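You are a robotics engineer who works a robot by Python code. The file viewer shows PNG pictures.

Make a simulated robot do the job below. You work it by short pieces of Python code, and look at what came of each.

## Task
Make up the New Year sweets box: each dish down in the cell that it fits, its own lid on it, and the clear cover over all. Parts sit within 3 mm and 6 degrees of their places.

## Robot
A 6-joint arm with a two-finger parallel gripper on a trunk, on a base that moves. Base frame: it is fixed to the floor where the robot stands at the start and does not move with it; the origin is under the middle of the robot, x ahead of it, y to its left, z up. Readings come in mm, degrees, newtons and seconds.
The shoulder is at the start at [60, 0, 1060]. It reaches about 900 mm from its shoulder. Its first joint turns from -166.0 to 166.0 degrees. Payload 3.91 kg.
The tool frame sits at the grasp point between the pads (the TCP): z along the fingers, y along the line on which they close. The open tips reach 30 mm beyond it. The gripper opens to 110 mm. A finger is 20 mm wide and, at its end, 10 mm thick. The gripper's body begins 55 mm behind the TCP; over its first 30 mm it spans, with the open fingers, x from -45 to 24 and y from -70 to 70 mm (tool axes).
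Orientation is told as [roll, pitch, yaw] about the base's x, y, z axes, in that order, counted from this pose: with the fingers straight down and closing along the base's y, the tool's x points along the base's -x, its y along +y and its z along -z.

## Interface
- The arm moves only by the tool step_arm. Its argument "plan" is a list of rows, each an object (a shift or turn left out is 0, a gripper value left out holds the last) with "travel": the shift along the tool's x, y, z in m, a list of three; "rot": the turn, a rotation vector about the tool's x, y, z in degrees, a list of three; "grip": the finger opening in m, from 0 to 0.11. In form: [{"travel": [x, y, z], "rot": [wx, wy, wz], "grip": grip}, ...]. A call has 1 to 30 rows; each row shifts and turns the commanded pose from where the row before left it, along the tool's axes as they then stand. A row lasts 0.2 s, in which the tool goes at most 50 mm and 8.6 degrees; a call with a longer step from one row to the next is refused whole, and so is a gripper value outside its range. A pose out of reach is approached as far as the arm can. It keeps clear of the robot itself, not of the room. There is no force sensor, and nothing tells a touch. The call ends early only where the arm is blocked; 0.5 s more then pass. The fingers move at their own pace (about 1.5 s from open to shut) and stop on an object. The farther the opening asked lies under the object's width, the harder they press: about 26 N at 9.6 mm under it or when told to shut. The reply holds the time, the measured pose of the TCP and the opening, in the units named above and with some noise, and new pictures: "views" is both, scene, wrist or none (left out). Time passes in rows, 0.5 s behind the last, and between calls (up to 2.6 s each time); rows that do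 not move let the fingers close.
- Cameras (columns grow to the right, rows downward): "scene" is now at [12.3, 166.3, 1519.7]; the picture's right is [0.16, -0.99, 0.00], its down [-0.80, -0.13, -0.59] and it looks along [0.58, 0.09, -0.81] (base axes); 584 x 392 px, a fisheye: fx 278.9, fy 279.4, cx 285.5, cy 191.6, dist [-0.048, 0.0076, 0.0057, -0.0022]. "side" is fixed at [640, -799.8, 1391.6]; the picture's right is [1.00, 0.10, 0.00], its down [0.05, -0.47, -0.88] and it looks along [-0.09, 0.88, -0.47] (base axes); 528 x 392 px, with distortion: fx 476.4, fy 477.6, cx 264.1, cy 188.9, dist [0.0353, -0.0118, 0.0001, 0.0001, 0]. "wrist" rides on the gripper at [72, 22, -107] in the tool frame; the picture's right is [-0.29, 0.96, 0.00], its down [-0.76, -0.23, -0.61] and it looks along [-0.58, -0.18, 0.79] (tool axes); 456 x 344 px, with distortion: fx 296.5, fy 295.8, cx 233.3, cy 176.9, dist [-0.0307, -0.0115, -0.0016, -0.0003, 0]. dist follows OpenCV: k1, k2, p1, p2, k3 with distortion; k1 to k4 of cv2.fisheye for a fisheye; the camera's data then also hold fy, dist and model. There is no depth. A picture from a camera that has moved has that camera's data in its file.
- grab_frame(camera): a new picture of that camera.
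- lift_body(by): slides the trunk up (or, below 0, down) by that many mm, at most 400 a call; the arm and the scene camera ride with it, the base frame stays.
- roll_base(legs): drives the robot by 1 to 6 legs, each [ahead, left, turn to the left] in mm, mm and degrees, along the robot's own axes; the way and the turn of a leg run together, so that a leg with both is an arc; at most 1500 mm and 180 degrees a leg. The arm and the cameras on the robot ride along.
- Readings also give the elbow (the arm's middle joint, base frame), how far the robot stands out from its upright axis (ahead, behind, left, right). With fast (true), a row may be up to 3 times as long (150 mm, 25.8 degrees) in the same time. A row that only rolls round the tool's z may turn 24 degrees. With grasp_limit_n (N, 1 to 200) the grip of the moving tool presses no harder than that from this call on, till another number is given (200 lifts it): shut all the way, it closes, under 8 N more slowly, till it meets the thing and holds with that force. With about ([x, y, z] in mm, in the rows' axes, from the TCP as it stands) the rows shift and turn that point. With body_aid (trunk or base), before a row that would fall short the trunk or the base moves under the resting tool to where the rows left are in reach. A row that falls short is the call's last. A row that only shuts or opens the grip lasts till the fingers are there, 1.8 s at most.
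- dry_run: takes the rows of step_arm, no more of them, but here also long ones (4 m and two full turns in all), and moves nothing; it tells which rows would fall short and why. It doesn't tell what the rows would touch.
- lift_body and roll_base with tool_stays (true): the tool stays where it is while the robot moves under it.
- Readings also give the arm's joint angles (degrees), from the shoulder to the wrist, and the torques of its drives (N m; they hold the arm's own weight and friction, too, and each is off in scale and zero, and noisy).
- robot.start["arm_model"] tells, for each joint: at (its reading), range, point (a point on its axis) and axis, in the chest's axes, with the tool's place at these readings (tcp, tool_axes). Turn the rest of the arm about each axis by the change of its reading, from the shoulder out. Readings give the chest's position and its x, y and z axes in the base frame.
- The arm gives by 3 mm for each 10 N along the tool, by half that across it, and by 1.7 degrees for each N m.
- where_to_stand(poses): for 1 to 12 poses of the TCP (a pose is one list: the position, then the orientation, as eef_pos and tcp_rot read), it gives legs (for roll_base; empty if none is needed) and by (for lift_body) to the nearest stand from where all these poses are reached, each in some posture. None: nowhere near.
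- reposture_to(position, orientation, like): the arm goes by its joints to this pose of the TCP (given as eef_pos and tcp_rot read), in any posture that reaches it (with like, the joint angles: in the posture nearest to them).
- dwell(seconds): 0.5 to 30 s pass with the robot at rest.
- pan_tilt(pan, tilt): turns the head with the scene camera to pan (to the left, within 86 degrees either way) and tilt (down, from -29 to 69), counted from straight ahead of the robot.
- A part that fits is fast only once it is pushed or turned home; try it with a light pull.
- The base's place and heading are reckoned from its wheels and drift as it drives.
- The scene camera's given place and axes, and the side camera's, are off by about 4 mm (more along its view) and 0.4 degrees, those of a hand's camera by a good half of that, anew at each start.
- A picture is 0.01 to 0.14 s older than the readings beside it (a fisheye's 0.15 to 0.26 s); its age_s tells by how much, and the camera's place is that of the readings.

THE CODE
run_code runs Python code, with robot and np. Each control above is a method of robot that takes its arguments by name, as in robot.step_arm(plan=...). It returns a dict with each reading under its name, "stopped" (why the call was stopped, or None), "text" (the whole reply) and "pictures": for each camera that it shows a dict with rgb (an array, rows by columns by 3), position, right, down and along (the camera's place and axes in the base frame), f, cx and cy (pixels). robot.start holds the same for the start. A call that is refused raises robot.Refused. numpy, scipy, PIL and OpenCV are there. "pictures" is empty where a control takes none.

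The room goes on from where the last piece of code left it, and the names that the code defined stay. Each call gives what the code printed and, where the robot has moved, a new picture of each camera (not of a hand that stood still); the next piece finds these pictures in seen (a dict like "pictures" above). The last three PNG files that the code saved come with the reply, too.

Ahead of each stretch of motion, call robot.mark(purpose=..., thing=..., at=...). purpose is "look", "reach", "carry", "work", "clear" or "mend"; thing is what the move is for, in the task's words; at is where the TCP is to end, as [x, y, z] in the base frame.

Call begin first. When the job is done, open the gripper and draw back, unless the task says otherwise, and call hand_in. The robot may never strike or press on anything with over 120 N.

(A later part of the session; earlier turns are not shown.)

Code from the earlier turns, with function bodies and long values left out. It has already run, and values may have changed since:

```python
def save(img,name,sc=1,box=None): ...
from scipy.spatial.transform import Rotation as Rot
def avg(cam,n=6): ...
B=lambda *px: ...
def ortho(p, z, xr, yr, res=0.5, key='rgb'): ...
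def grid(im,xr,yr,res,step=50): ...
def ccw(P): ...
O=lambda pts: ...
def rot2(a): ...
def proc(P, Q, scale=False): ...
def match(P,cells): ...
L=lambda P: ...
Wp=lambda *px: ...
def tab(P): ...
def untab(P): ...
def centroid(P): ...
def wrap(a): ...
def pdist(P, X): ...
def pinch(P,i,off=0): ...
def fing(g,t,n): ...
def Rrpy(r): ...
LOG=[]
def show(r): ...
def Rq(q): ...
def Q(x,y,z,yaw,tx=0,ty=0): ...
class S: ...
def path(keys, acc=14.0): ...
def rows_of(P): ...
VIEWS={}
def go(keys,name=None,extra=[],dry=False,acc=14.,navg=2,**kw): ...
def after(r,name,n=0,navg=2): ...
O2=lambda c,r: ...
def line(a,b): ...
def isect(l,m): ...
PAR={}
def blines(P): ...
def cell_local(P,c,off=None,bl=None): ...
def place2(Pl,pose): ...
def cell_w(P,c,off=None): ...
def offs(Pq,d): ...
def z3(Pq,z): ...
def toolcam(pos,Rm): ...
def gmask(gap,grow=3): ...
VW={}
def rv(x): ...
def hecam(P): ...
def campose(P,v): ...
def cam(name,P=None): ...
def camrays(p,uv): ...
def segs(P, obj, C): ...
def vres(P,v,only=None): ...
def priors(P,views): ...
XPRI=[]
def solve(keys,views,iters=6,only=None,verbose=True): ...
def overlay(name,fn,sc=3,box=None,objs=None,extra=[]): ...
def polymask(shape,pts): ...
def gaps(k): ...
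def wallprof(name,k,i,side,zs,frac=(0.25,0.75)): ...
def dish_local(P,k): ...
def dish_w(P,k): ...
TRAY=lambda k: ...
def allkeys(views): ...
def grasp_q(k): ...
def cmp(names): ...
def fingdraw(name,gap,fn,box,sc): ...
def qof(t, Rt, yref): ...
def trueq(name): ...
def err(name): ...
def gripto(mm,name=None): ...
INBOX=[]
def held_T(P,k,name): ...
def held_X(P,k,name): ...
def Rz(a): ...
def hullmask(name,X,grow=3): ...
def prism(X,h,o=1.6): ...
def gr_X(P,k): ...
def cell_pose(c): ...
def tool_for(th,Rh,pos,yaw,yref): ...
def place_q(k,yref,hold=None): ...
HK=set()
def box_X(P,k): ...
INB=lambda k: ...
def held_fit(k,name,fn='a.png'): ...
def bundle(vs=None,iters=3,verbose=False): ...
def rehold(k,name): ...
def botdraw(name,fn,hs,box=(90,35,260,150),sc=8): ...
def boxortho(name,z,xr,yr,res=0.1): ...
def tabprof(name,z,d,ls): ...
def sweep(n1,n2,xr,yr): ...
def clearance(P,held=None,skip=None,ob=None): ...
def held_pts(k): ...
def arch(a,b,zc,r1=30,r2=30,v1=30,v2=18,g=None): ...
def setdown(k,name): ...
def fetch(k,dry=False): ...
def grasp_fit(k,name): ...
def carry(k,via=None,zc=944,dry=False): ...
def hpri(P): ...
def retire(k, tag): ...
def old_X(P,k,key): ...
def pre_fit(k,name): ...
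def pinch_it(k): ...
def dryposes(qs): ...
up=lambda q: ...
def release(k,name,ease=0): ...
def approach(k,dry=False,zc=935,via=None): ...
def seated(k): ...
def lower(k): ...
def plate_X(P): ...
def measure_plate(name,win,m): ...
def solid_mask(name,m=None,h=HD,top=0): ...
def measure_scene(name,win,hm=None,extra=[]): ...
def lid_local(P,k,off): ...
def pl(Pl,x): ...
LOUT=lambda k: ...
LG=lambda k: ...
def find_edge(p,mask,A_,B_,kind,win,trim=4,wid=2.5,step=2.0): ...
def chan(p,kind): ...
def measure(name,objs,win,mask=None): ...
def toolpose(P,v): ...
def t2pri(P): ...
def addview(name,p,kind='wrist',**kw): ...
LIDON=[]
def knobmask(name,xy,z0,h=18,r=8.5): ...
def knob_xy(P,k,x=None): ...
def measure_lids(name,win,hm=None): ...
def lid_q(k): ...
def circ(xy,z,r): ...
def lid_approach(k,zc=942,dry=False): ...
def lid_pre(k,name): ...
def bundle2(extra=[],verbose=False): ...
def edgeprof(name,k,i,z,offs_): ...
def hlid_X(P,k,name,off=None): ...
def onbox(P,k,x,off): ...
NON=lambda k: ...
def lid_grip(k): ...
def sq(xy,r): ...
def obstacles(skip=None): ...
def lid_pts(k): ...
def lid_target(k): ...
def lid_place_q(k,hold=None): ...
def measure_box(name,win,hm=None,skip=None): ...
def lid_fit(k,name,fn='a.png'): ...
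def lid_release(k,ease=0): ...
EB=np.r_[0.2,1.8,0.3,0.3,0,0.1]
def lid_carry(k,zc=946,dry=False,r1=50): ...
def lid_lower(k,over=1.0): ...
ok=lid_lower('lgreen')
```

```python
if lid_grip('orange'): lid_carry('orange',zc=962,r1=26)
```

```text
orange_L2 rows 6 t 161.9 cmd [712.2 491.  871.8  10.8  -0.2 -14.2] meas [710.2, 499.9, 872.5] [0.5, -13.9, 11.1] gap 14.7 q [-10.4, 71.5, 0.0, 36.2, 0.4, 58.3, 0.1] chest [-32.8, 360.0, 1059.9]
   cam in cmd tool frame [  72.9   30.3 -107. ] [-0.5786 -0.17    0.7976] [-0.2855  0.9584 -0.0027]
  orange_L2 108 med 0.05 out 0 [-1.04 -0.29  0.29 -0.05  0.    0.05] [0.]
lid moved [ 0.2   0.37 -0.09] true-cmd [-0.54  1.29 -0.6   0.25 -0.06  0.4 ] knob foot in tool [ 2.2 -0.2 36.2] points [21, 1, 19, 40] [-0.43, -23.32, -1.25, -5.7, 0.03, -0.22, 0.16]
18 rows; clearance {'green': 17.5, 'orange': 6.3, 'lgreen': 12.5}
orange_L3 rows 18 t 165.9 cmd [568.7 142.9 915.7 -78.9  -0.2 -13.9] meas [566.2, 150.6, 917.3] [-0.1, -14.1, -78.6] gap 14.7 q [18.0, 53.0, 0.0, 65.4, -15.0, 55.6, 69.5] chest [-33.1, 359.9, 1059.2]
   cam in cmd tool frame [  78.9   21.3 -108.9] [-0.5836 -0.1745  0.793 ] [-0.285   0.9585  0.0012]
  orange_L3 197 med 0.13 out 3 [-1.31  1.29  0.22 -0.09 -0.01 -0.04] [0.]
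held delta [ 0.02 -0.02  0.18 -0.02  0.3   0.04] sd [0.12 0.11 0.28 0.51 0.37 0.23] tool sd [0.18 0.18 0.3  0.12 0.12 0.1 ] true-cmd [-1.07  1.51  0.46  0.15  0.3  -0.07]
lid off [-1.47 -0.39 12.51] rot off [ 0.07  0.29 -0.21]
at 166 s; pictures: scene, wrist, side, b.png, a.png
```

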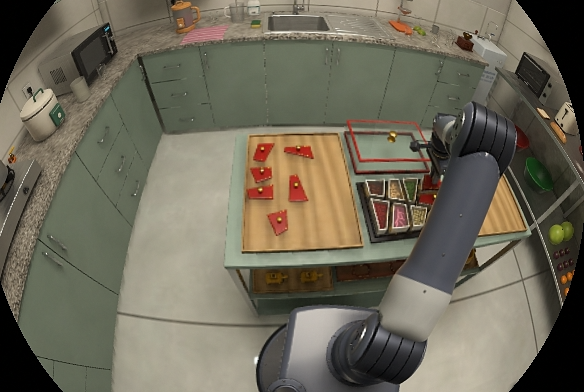

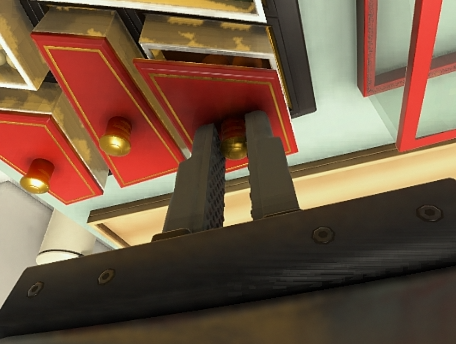

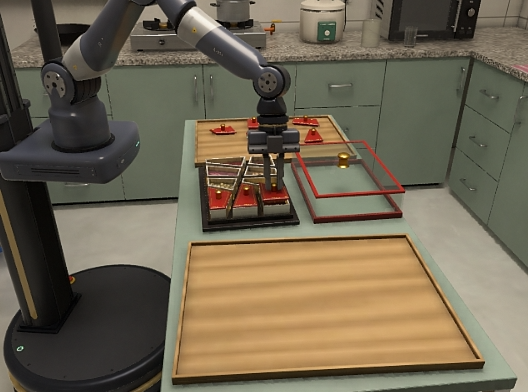

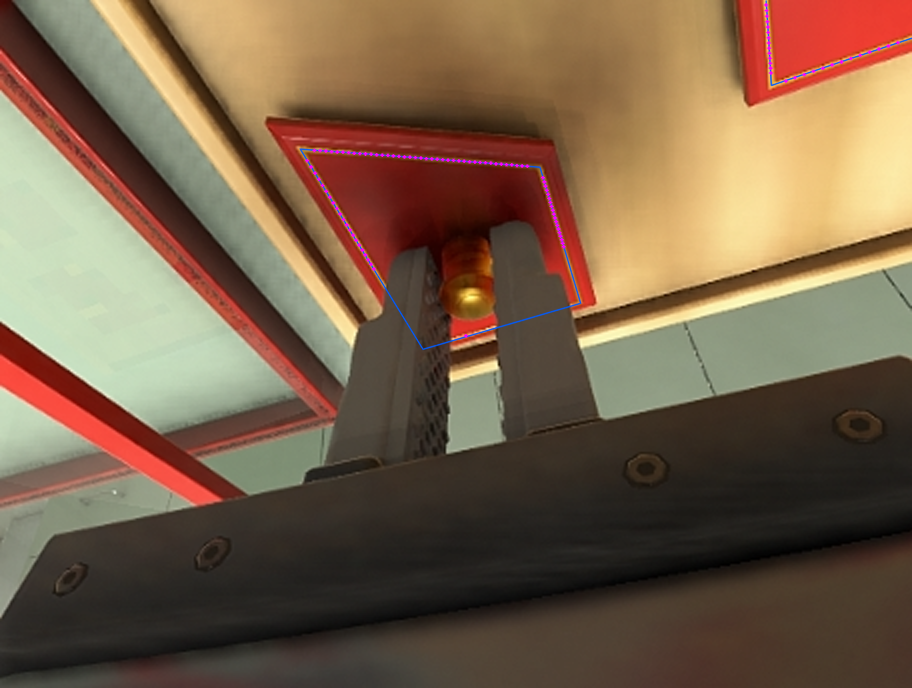

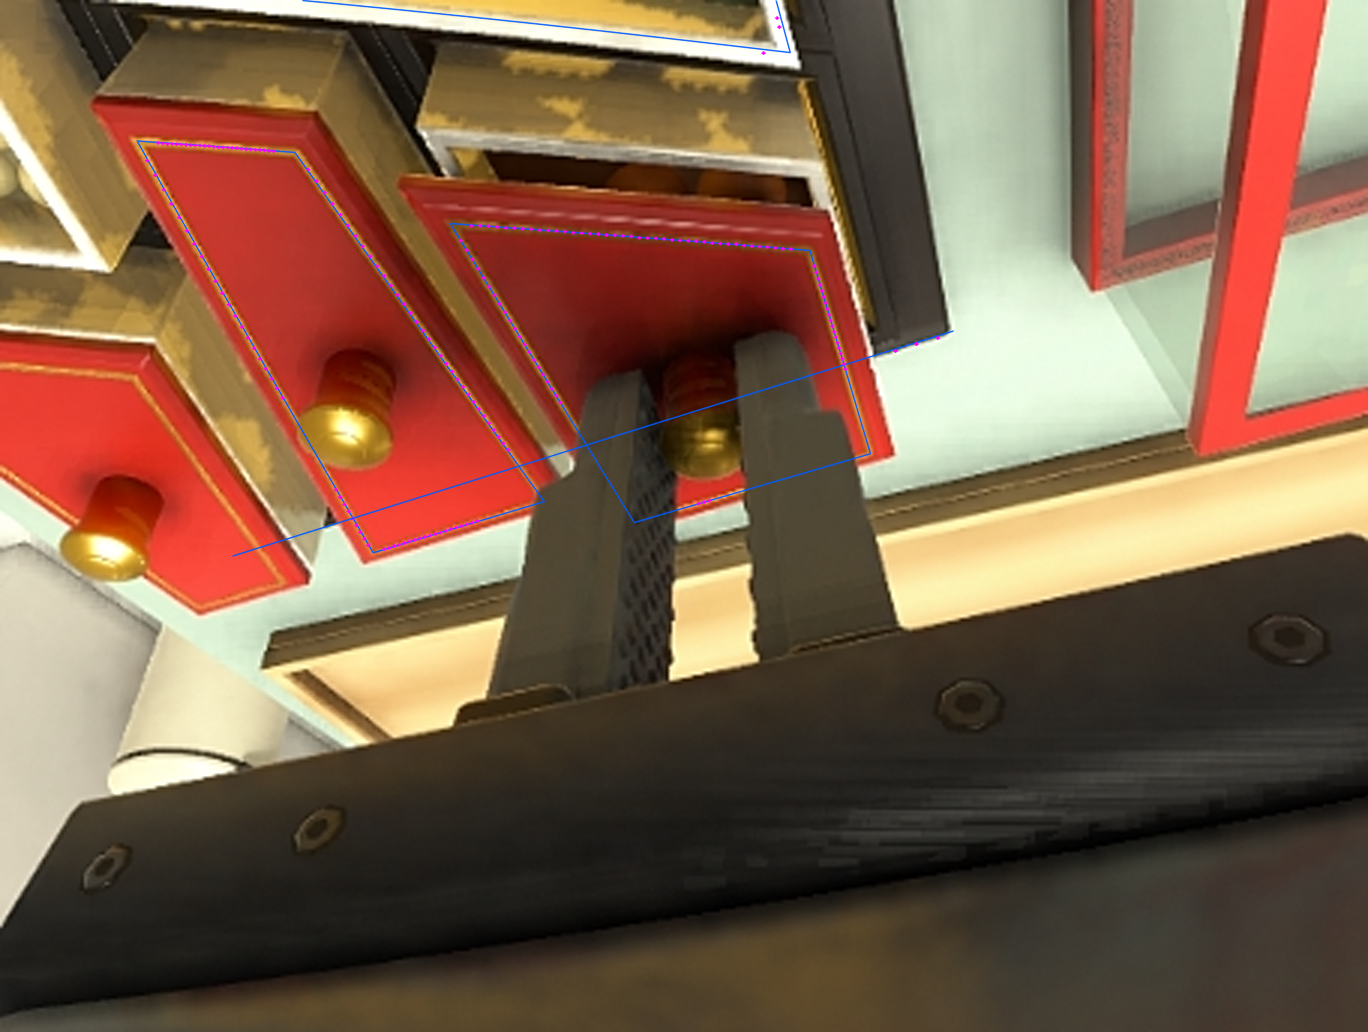

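```python
def measure_box(name,win,hm=None,skip=None):
    m=np.zeros((344,456),bool) if hm is None else hm.copy(); km=m.copy(); lm=m.copy()
    for k in LIDON:
        km|=knobmask(name,onbox(PAR,k,PAR['N'+k],1).mean(0),PAR['zon'][0]); lm|=hullmask(name,prism(z3(onbox(PAR,k,PAR['N'+k],1),PAR['zon'][0]),6,0),2)
    C=cam(name)['position']
    measure(name,[INB(k) for k in INBOX if k not in LIDON],win,km|lm)
    near=[k for k in LIDON if np.linalg.norm(lid_target(k)[:2]-C[:2])<1.7*(C[2]-866)]
    measure(name,[NON(k) for k in near],win,km)
    measure_plate(name,win,solid_mask(name,km|lm))
def lid_fit(k,name,fn='a.png'):
    if name not in VW: addview(name,VIEWS[name])
    PAR['H'+name]=np.zeros(6); HK.clear(); obj=('fun','hlid',k,name); n0={j:PAR['N'+j].copy() for j in LIDON}
    XPRI.append(lambda P:np.concatenate([P['H'+name]/[1,.3,.5,.7,1.5,1]]+[(P['N'+j]-n0[j])/(0.2 if j in NSURE else 0.6) for j in n0]))
    for win in (6,3,1.8):
        hm=hullmask(name,prism(hlid_X(PAR,k,name,1),6,0),2); measure_box(name,win,hm)
        t,Rm=held_T(PAR,'L'+k,name); kb=t+Rm@np.r_[lid_local(PAR,k,1).mean(0),0]
        measure(name,[obj],win,knobmask(name,kb[:2],kb[2]))
        solve(['v'+name,'H'+name]+['N'+j for j in n0],[name],verbose=win<2)
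    XPRI.pop(); t,Rm=held_T(PAR,'L'+k,name); print('held delta',PAR['H'+name].round(2),'tool sd',S.sd['v'+name].round(2),'true-cmd',err(name).round(2),'N moved',{j:(PAR['N'+j]-n0[j]).round(1).tolist() for j in n0 if np.abs(PAR['N'+j]-n0[j]).max()>0.15})
    print('  res',{(o[2] if len(o)>2 else o[1]):(len(e),round(float(np.median(np.abs(e))),2)) for o in VW[name]['meas'] for e in [vres(PAR,VW[name],[o])] if len(e)})
    tt,Rt=toolpose(PAR,VW[name]); tg=lid_target(k); S.off=t-np.r_[tg[:2],PAR['zon']]; S.roff=Rot.from_matrix(Rm@Rz(tg[2]).T).as_rotvec(degrees=True)
    print('lid off',S.off.round(2),'rot off',S.roff.round(2))
    if fn: overlay(name,fn,3)
    return (Rt.T@(t-tt),Rt.T@Rm)
NSURE={'yellow'}
S.h=lid_fit('orange','orange_L3',None)
overlay('orange_L3','a.png',4,(0,0,340,230),objs=list(VW['orange_L3']['meas'])+[INB('lotus'),INB('orange')])
```

```text
orange_L3 353 med 0.11 out 0 [-0.6   1.85 -0.15 -0.29  0.09 -0.04] [0.]
held delta [ 0.02 -0.02  0.18 -0.02  0.3   0.04] tool sd [0.17 0.12 0.23 0.09 0.1  0.08] true-cmd [-0.36  2.07  0.08  0.17  0.44 -0.25] N moved {'yellow': [0.6, 0.3, -0.1], 'lgreen': [0.9, 0.3, -0.0]}
  res {'green': (16, 0.12), 'lgreen': (107, 0.21), 'plate': (3, 0.28), 'orange': (40, 0.08), 'lotus': (22, 0.38), 'yellow': (82, 0.11)}
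lid off [-0.83  0.04 12.16] rot off [-0.13  0.39 -0.22]
at 166 s; pictures: a.png
```

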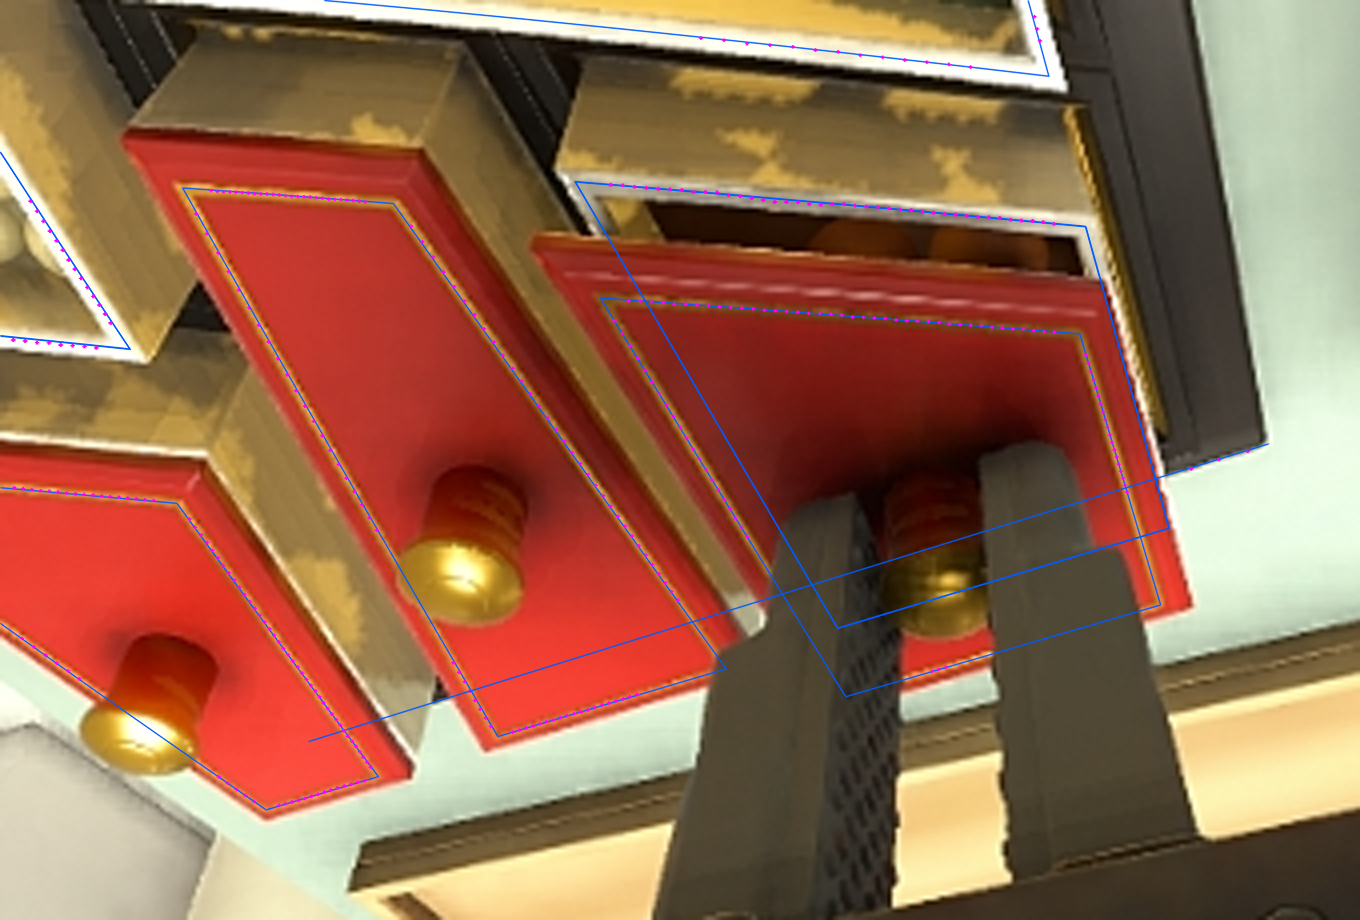

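```python
ok=lid_lower('orange'); print(ok)
lid_approach('green',dry=True,zc=946)
SDx=avg('side',2); save(SDx['rgb'],'c.png',12,(195,160,305,235))
```

```text
[  0.56  -0.12 -12.5    0.16  -0.42   0.05]
orange_L4 rows 4 t 167.2 cmd [569.3 142.8 902.2 -78.7  -0.6 -13.9] meas [566.8, 150.7, 905.0] [0.5, -14.1, -78.6] gap 14.7 q [18.0, 54.1, 0.0, 65.8, -15.0, 53.8, 69.9] chest [-33.2, 359.9, 1059.3]
   cam in cmd tool frame [  78.3   21.2 -110.2] [-0.5847 -0.1785  0.7915] [-0.2893  0.9572  0.0021]
  orange_L4 314 med 0.11 out 0 [ 0.26  2.5  -0.53 -0.24 -0.03 -0.03] [0.]
held delta [ 0.04 -0.03  0.15  0.01  0.4  -0.07] tool sd [0.14 0.13 0.23 0.09 0.1  0.08] true-cmd [-0.08  2.24  1.29 -0.11  0.34 -0.36] N moved {'yellow': [0.2, 0.3, -0.1], 'lgreen': [0.0, 0.2, -0.1]}
  res {'green': (39, 0.14), 'lotus': (10, 0.32), 'yellow': (73, 0.1), 'lgreen': (107, 0.19), 'plate': (3, 0.38), 'orange': (82, 0.04)}
lid off [ 0.29  0.16 -0.11] rot off [ 0.   -0.04 -0.16]
torques [[-0.58, -19.57, -1.29, -4.82, -0.2, -0.08, 0.15], [-0.14, -17.89, -1.46, -4.75, -0.17, -0.02, 0.14]]
True
15 rows; clearance {'trayknob green': 13.4}
15 every row is in reach
at 167 s; pictures: scene, wrist, side, b.png, c.png
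```

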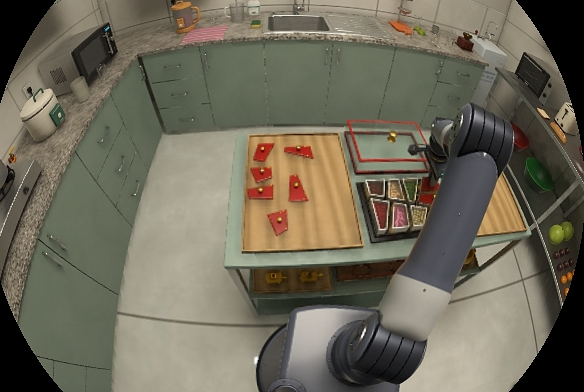

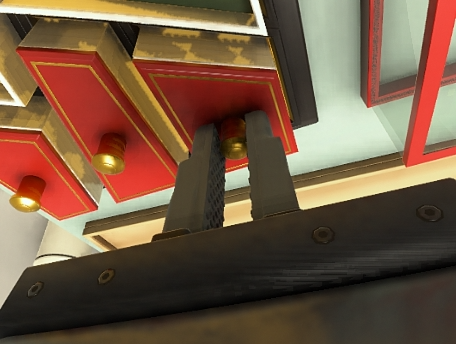

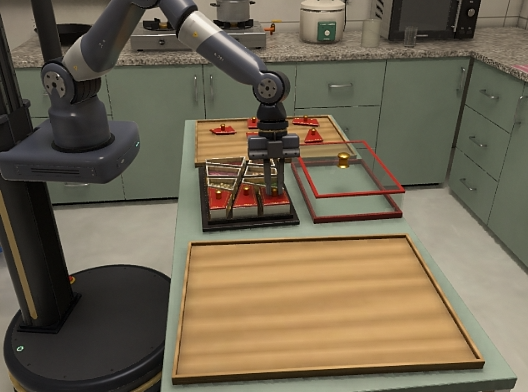

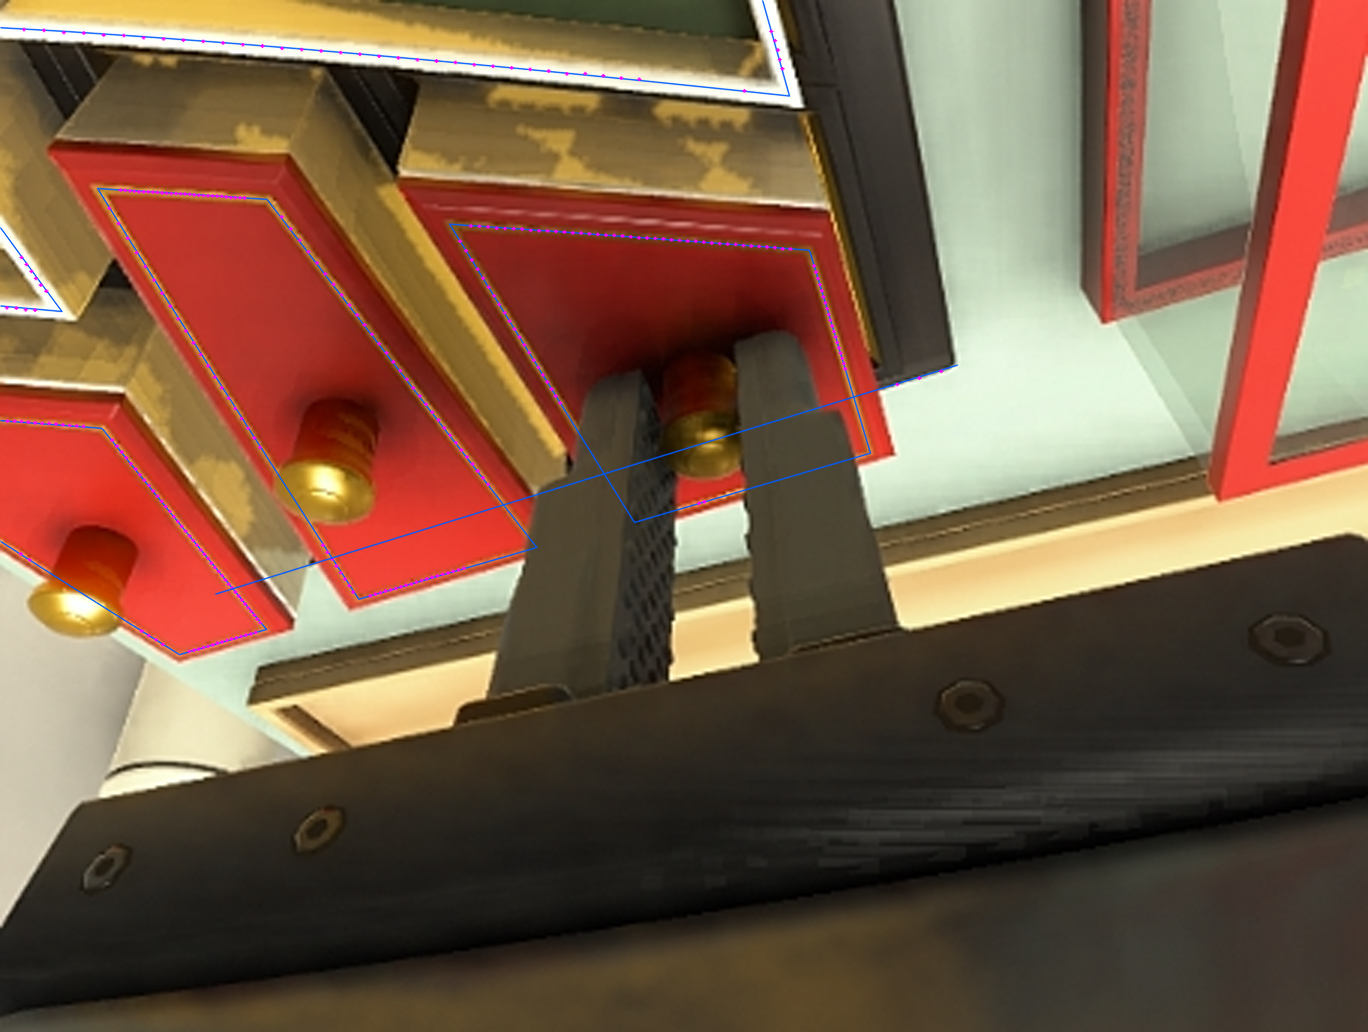

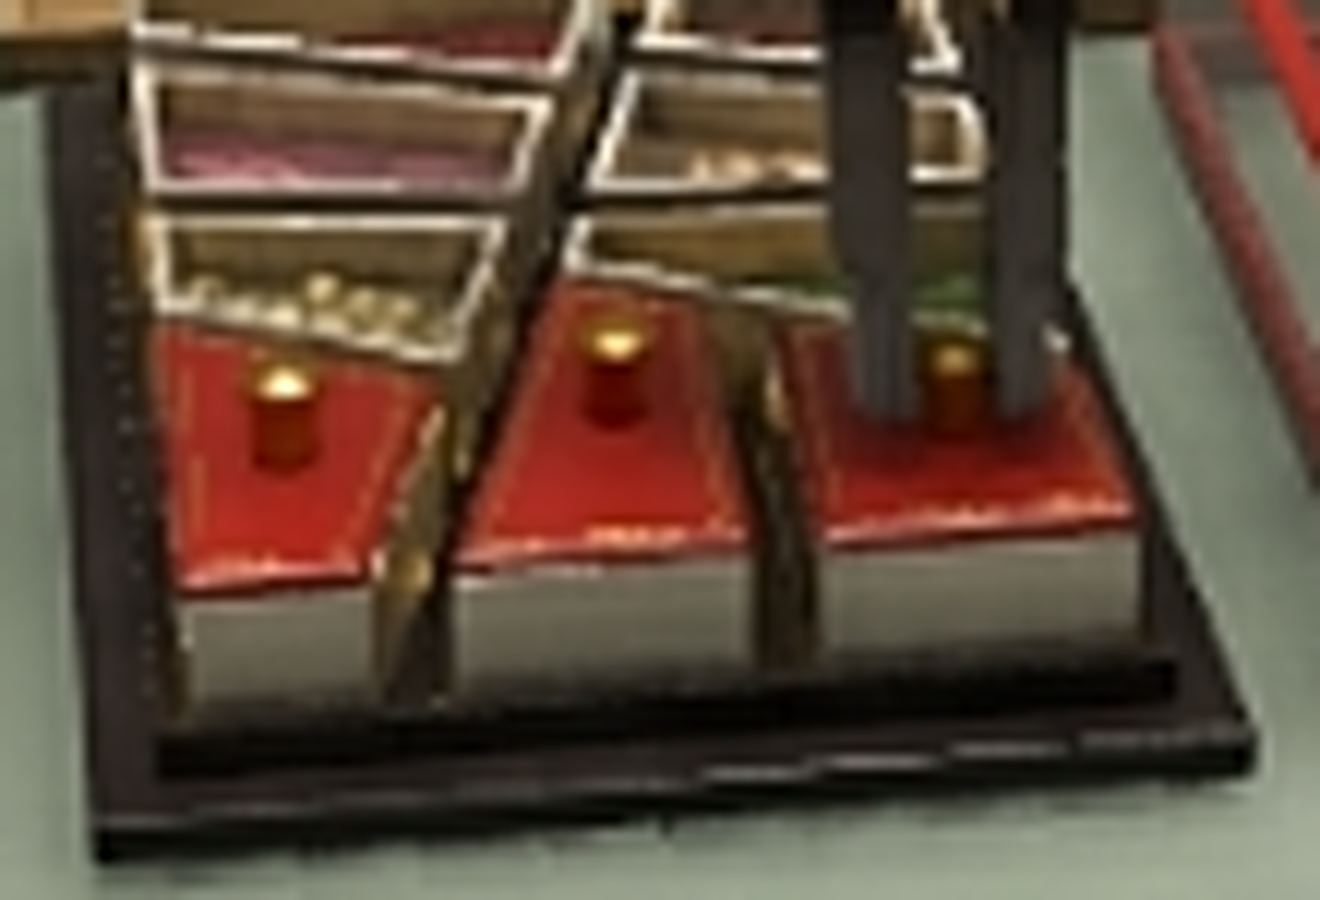

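```python
E0=np.r_[-0.2,0.9,0.3,0.2,0.1,0.1]; EB=np.r_[-0.2,1.9,0.8,0.2,0.1,0.1]
lid_release('orange',0); print(lid_approach('green',zc=946))
```

```text
None rows 0 t 167.7 cmd [569.3 142.8 902.2 -78.7  -0.6 -13.9] meas [568.1, 149.5, 903.1] [0.4, -14.0, -78.6] gap 31.5 q [18.1, 54.2, 0.0, 65.8, -15.1, 53.8, 69.9] chest [-33.1, 359.8, 1059.2]
on dish [-0.25 -0.54  0.05] dish [-0.57 -0.62  0.21]
15 rows; clearance {'knob orange': 16.3, 'trayknob green': 15.9}
green_L1 rows 15 t 171.1 cmd [655.8 596.2 897.5 -55.2  -0.1  -0.1] meas [652.2, 604.2, 898.2] [0.1, 0.1, -55.1] gap 31.5 q [-20.2, 74.6, 0.0, 24.2, 0.1, 81.1, 76.3] chest [-32.8, 360.3, 1060.0]
   cam in cmd tool frame [  80.7   24.  -106.1] [-0.581  -0.1757  0.7947] [-0.2879  0.9576  0.0014]
  green_L1 117 med 0.09 out 0 [-0.42 -0.71  0.76 -0.07  0.04  0.01] [0.]
points [13, 25, 20, 29] lid moved [-0.12  0.54  0.29] true-cmd [ 0.09  0.84 -0.28  0.04  0.22  0.15]
True
at 171 s; pictures: scene, wrist, side, a.png
```

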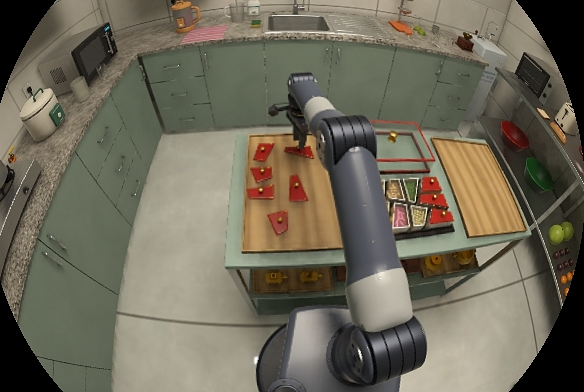

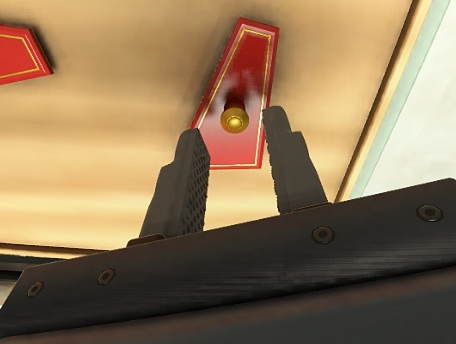

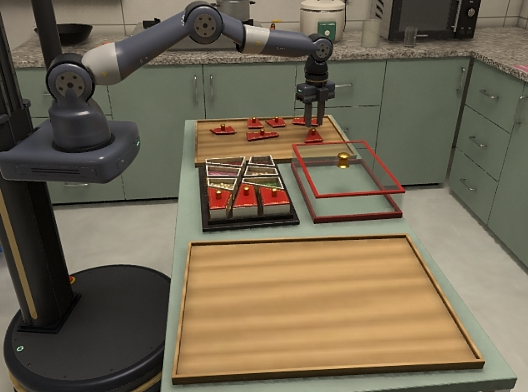

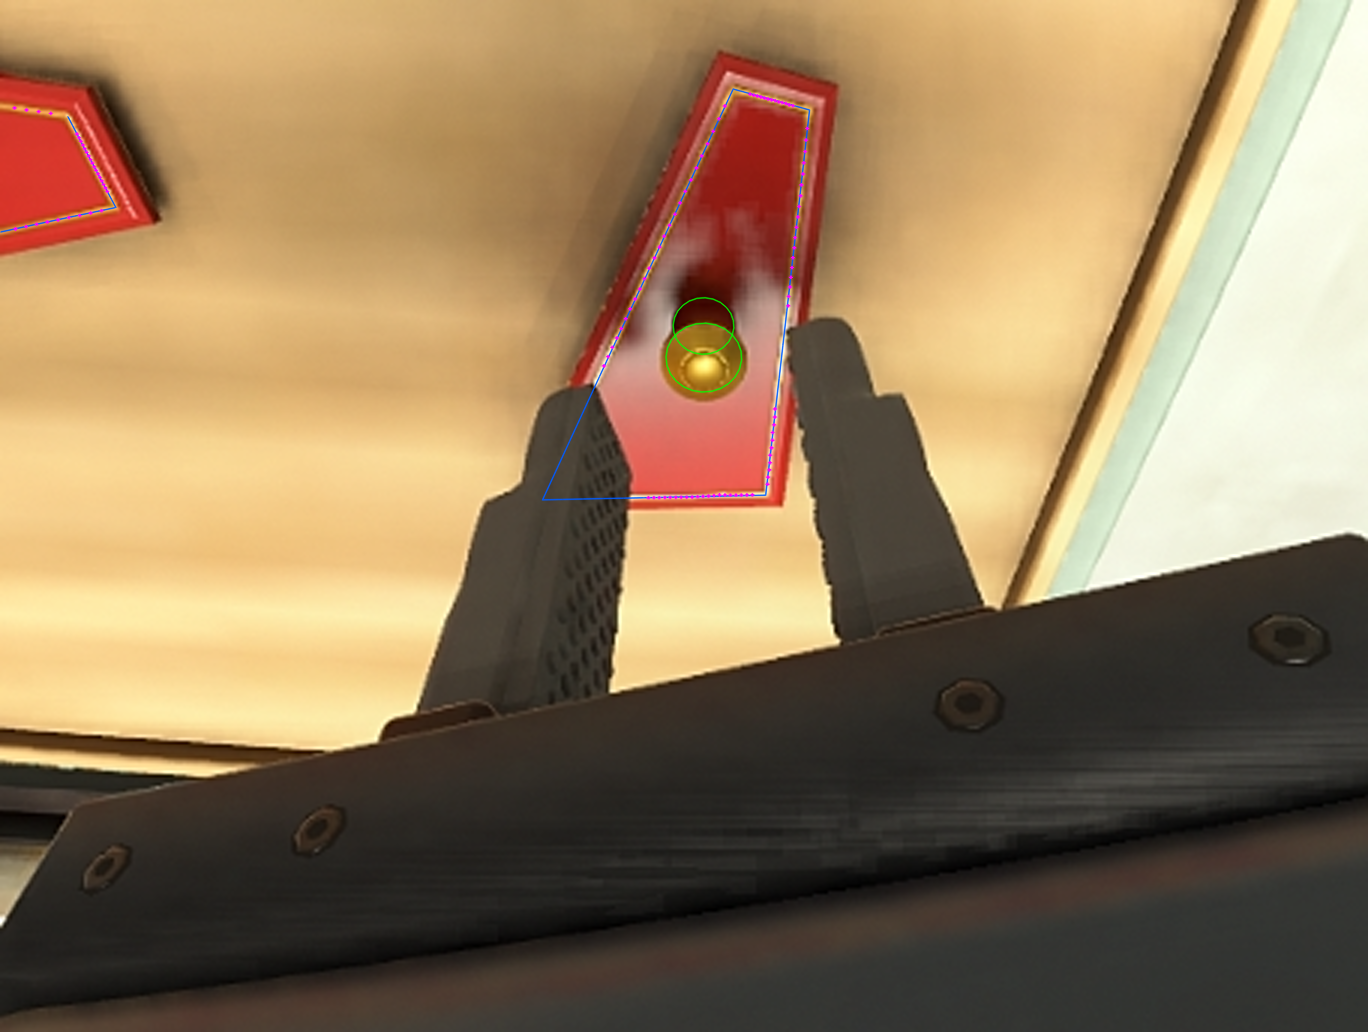

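```python
bundle2()
if lid_grip('green'): lid_carry('green',zc=958,r1=45)
```

```text
{'lid': array([  0.95, 831.05,   5.55, 834.89]), 'T2': array([ 2.46, -5.7 , -0.1 ,  0.02,  0.01, -0.18]), 'hd': array([33.32]), 'zon': array([866.96])} {'tan': [-0.1, -0.4, 0.1], 'green': [-0.1, -0.4, -0.0], 'lotus': [0.3, -0.2, -0.2], 'brown': [0.5, -0.1, -0.2], 'pink': [0.5, -0.3, 0.1], 'orange': [-0.6, -0.6, 0.2], 'lgreen': [0.5, -0.0, -0.0], 'yellow': [0.5, 0.2, 0.1], 'red': [0.6, 0.4, -0.2]} {'yellow': [-0.2, -0.7, -0.2], 'lgreen': [1.3, 0.2, -0.1], 'orange': [-0.3, -0.5, 0.0]}
green_L2 rows 6 t 173.3 cmd [655.5 596.8 870.3 -55.1  -0.2  -0.2] meas [652.3, 603.8, 871.2] [0.0, 0.1, -55.1] gap 14.1 q [-20.2, 76.6, 0.0, 24.8, 0.0, 78.5, 76.3] chest [-32.8, 360.3, 1060.0]
   cam in cmd tool frame [  81.4   23.1 -106.5] [-0.5788 -0.1783  0.7958] [-0.289   0.9573  0.0044]
  green_L2 50 med 0.05 out 0 [ 0.33 -0.15  0.57 -0.04 -0.02  0.  ] [0.]
lid moved [-1.51  0.71  0.11] true-cmd [-1.44  2.16 -0.27  0.01  0.26  0.28] knob foot in tool [-0.  -0.2 35.1] points [15, 16, 7, 12] [-0.32, -23.57, -1.3, -5.84, 0.07, 0.06, 0.16]
17 rows; clearance {'tan': 16.5, 'green': 4.9, 'pink': 19.1, 'lotus': 14.7, 'orange': 12.4, 'lgreen': 11.8}
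green_L3 rows 17 t 177.2 cmd [534.2 212.  913.8  29.5   0.    0. ] meas [531.6, 219.6, 916.1] [-0.1, 0.2, 29.8] gap 14.1 q [16.5, 48.7, 0.0, 73.0, -0.3, 58.3, -45.2] chest [-33.0, 358.8, 1060.2]
   cam in cmd tool frame [  71.4   30.6 -107.9] [-0.5788 -0.175   0.7964] [-0.2849  0.9586  0.0037]
  green_L3 502 med 0.06 out 0 [ 0.53 -0.32  0.1   0.13 -0.08  0.01] [0.]
held delta [-0.05  0.02  0.01 -0.05  0.12  0.  ] tool sd [0.11 0.13 0.13 0.05 0.09 0.06] true-cmd [-1.66  1.47  0.47  0.28  0.11  0.21] N moved {'orange': [-0.1, -0.6, 0.0]}
  res {'tan': (107, 0.07), 'brown': (61, 0.07), 'pink': (36, 0.05), 'red': (20, 0.12), 'lgreen': (86, 0.11), 'orange': (140, 0.04), 'plate': (2, 0.17), 'green': (50, 0.05)}
lid off [-1.5  -0.42 12.14] rot off [-0.07  0.22  0.08]
at 177 s; pictures: scene, wrist, side, b.png, a.png
```

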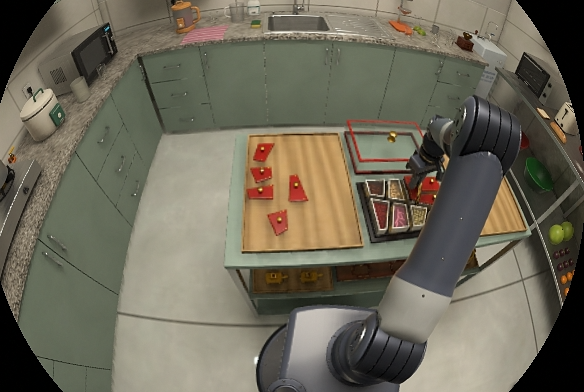

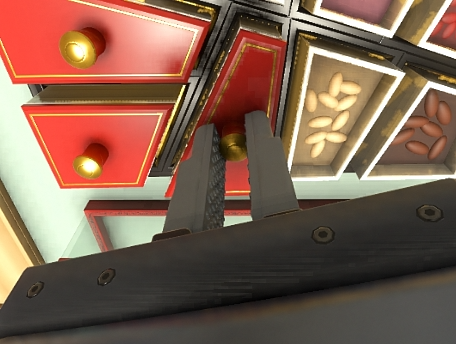

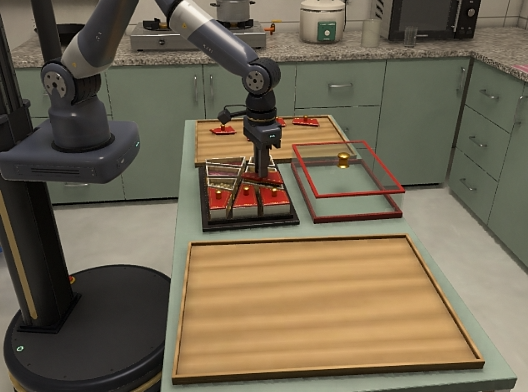

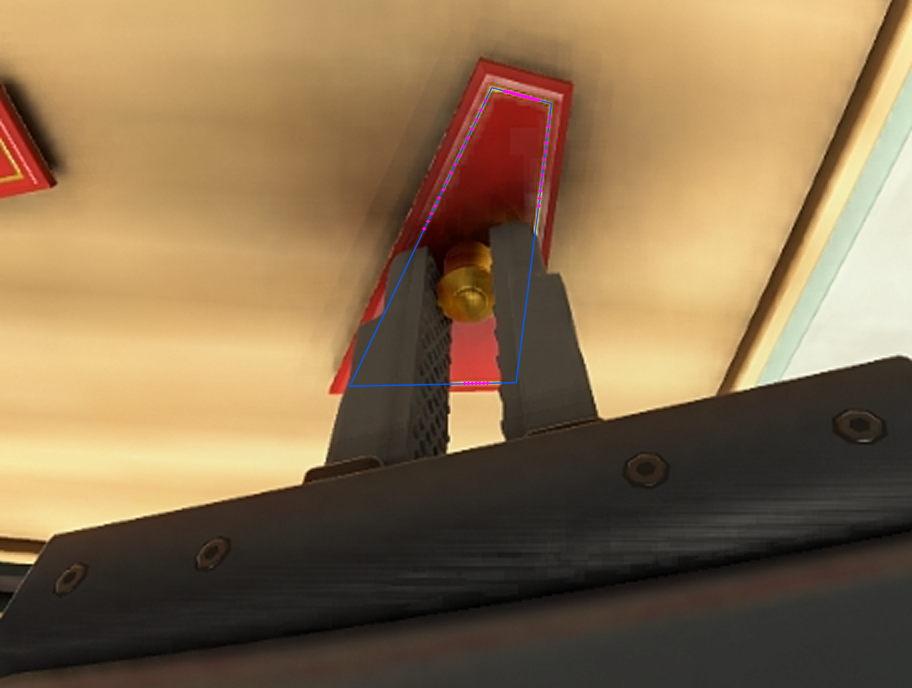

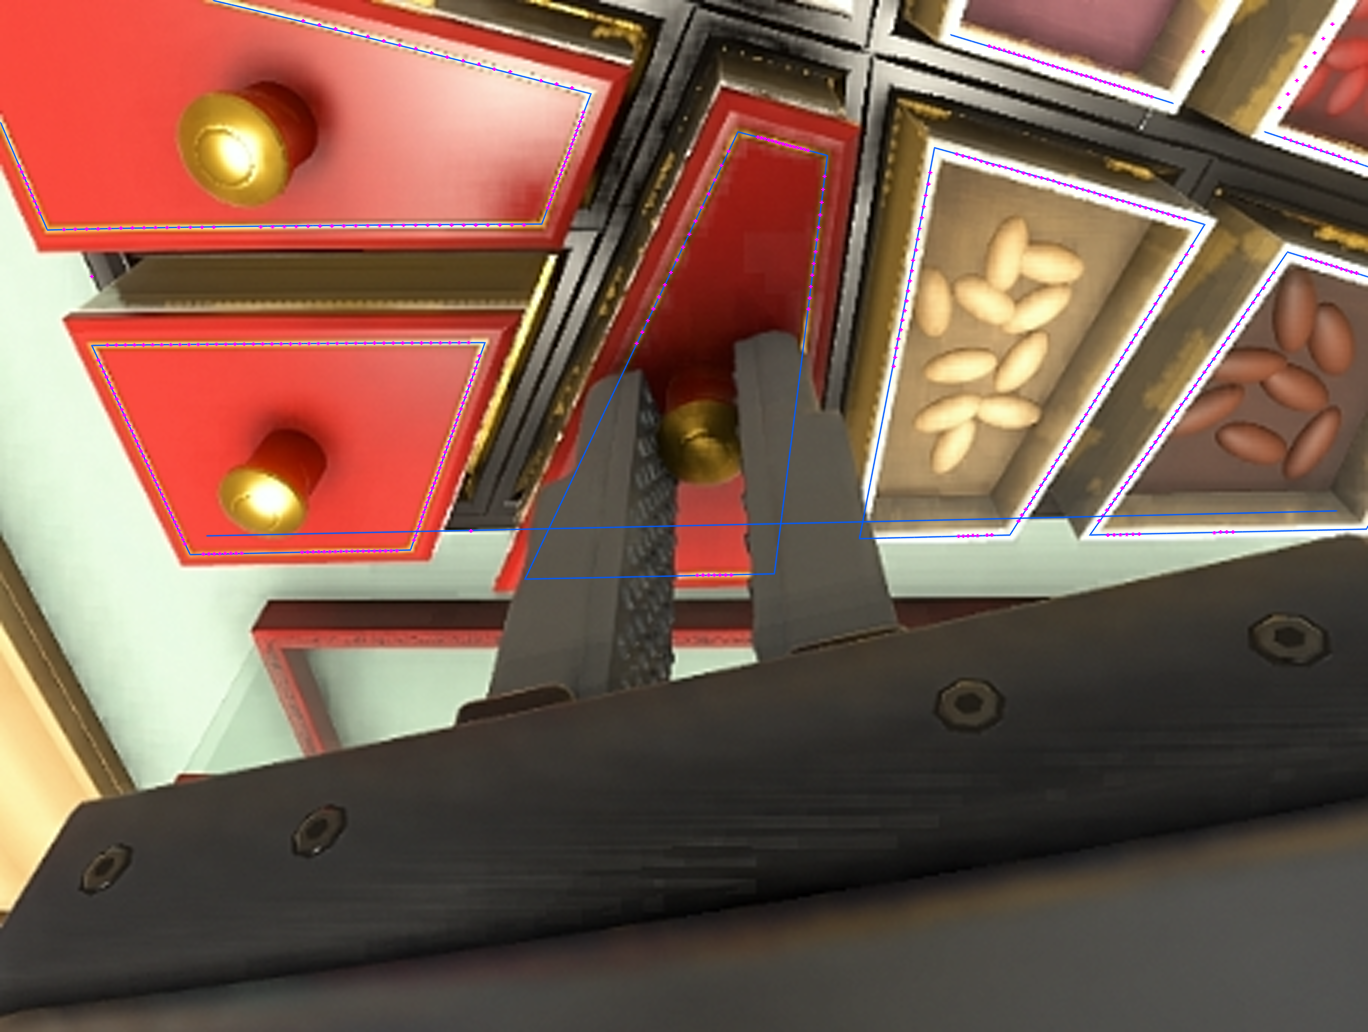

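```python
NSURE|={'lgreen'}
if lid_lower('green'):
    lid_release('green',0); print(lid_approach('pink',zc=946))
```

```text
[  1.37   0.39 -12.33  -0.08   0.05  -0.23]
green_L4 rows 4 t 178.2 cmd [535.6 212.4 900.5  29.4   0.1  -0.2] meas [533.2, 219.0, 902.5] [0.1, -0.3, 29.8] gap 14.1 q [16.7, 50.1, 0.0, 72.9, 0.4, 56.9, -45.7] chest [-33.3, 358.9, 1060.3]
   cam in cmd tool frame [  71.3   28.9 -108.7] [-0.5847 -0.1696  0.7933] [-0.2824  0.9593 -0.003 ]
  green_L4 457 med 0.06 out 0 [-0.21 -0.6   0.33  0.15 -0.   -0.06] [0.]
held delta [-0.04  0.01 -0.   -0.06  0.18  0.05] tool sd [0.09 0.12 0.12 0.06 0.09 0.06] true-cmd [-1.1   0.75  1.93  0.35 -0.22 -0.12] N moved {}
  res {'tan': (103, 0.08), 'brown': (42, 0.07), 'pink': (34, 0.06), 'red': (6, 0.26), 'lgreen': (76, 0.12), 'orange': (144, 0.04), 'plate': (2, 0.19), 'green': (50, 0.05)}
lid off [ 0.62 -0.46  0.31] rot off [ 0.43 -0.07  0.02]
torques [[0.04, -18.54, -1.27, -4.45, 0.11, -0.02, 0.11], [-0.97, -16.19, -1.18, -4.37, 0.08, -0.21, 0.15]]
None rows 0 t 179.4 cmd [535.6 212.4 900.5  29.4   0.1  -0.2] meas [534.2, 220.5, 901.3] [0.1, -0.2, 29.8] gap 32.3 q [16.6, 50.2, 0.0, 72.8, 0.3, 56.8, -45.5] chest [-33.0, 358.9, 1060.2]
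on dish [ 0.39 -1.03 -0.02] dish [-0.1  -0.43 -0.05]
16 rows; clearance {'knob green': 16.1, 'trayknob pink': 14.9}
pink_L1 rows 16 t 183.8 cmd [624.2 712.5 898.3  30.8  -0.1 -14.1] meas [619.6, 720.5, 899.8] [0.3, -14.0, 30.9] gap 32.3 q [-30.1, 68.6, 0.0, 37.2, 0.2, 60.1, 0.1] chest [-33.0, 362.4, 1058.5]
   cam in cmd tool frame [  70.9   30.5 -107.8] [-0.5815 -0.1739  0.7946] [-0.289   0.9573 -0.0019]
  pink_L1 118 med 0.06 out 0 [-0.24 -0.71 -1.01 -0.05  0.01 -0.04] [0.]
points [19, 33, 32, 34] lid moved [0.32 0.93 0.55] true-cmd [-0.52  1.11 -0.05 -0.02  0.01  0.12]
True
at 184 s; pictures: scene, wrist, side, b.png, a.png
```

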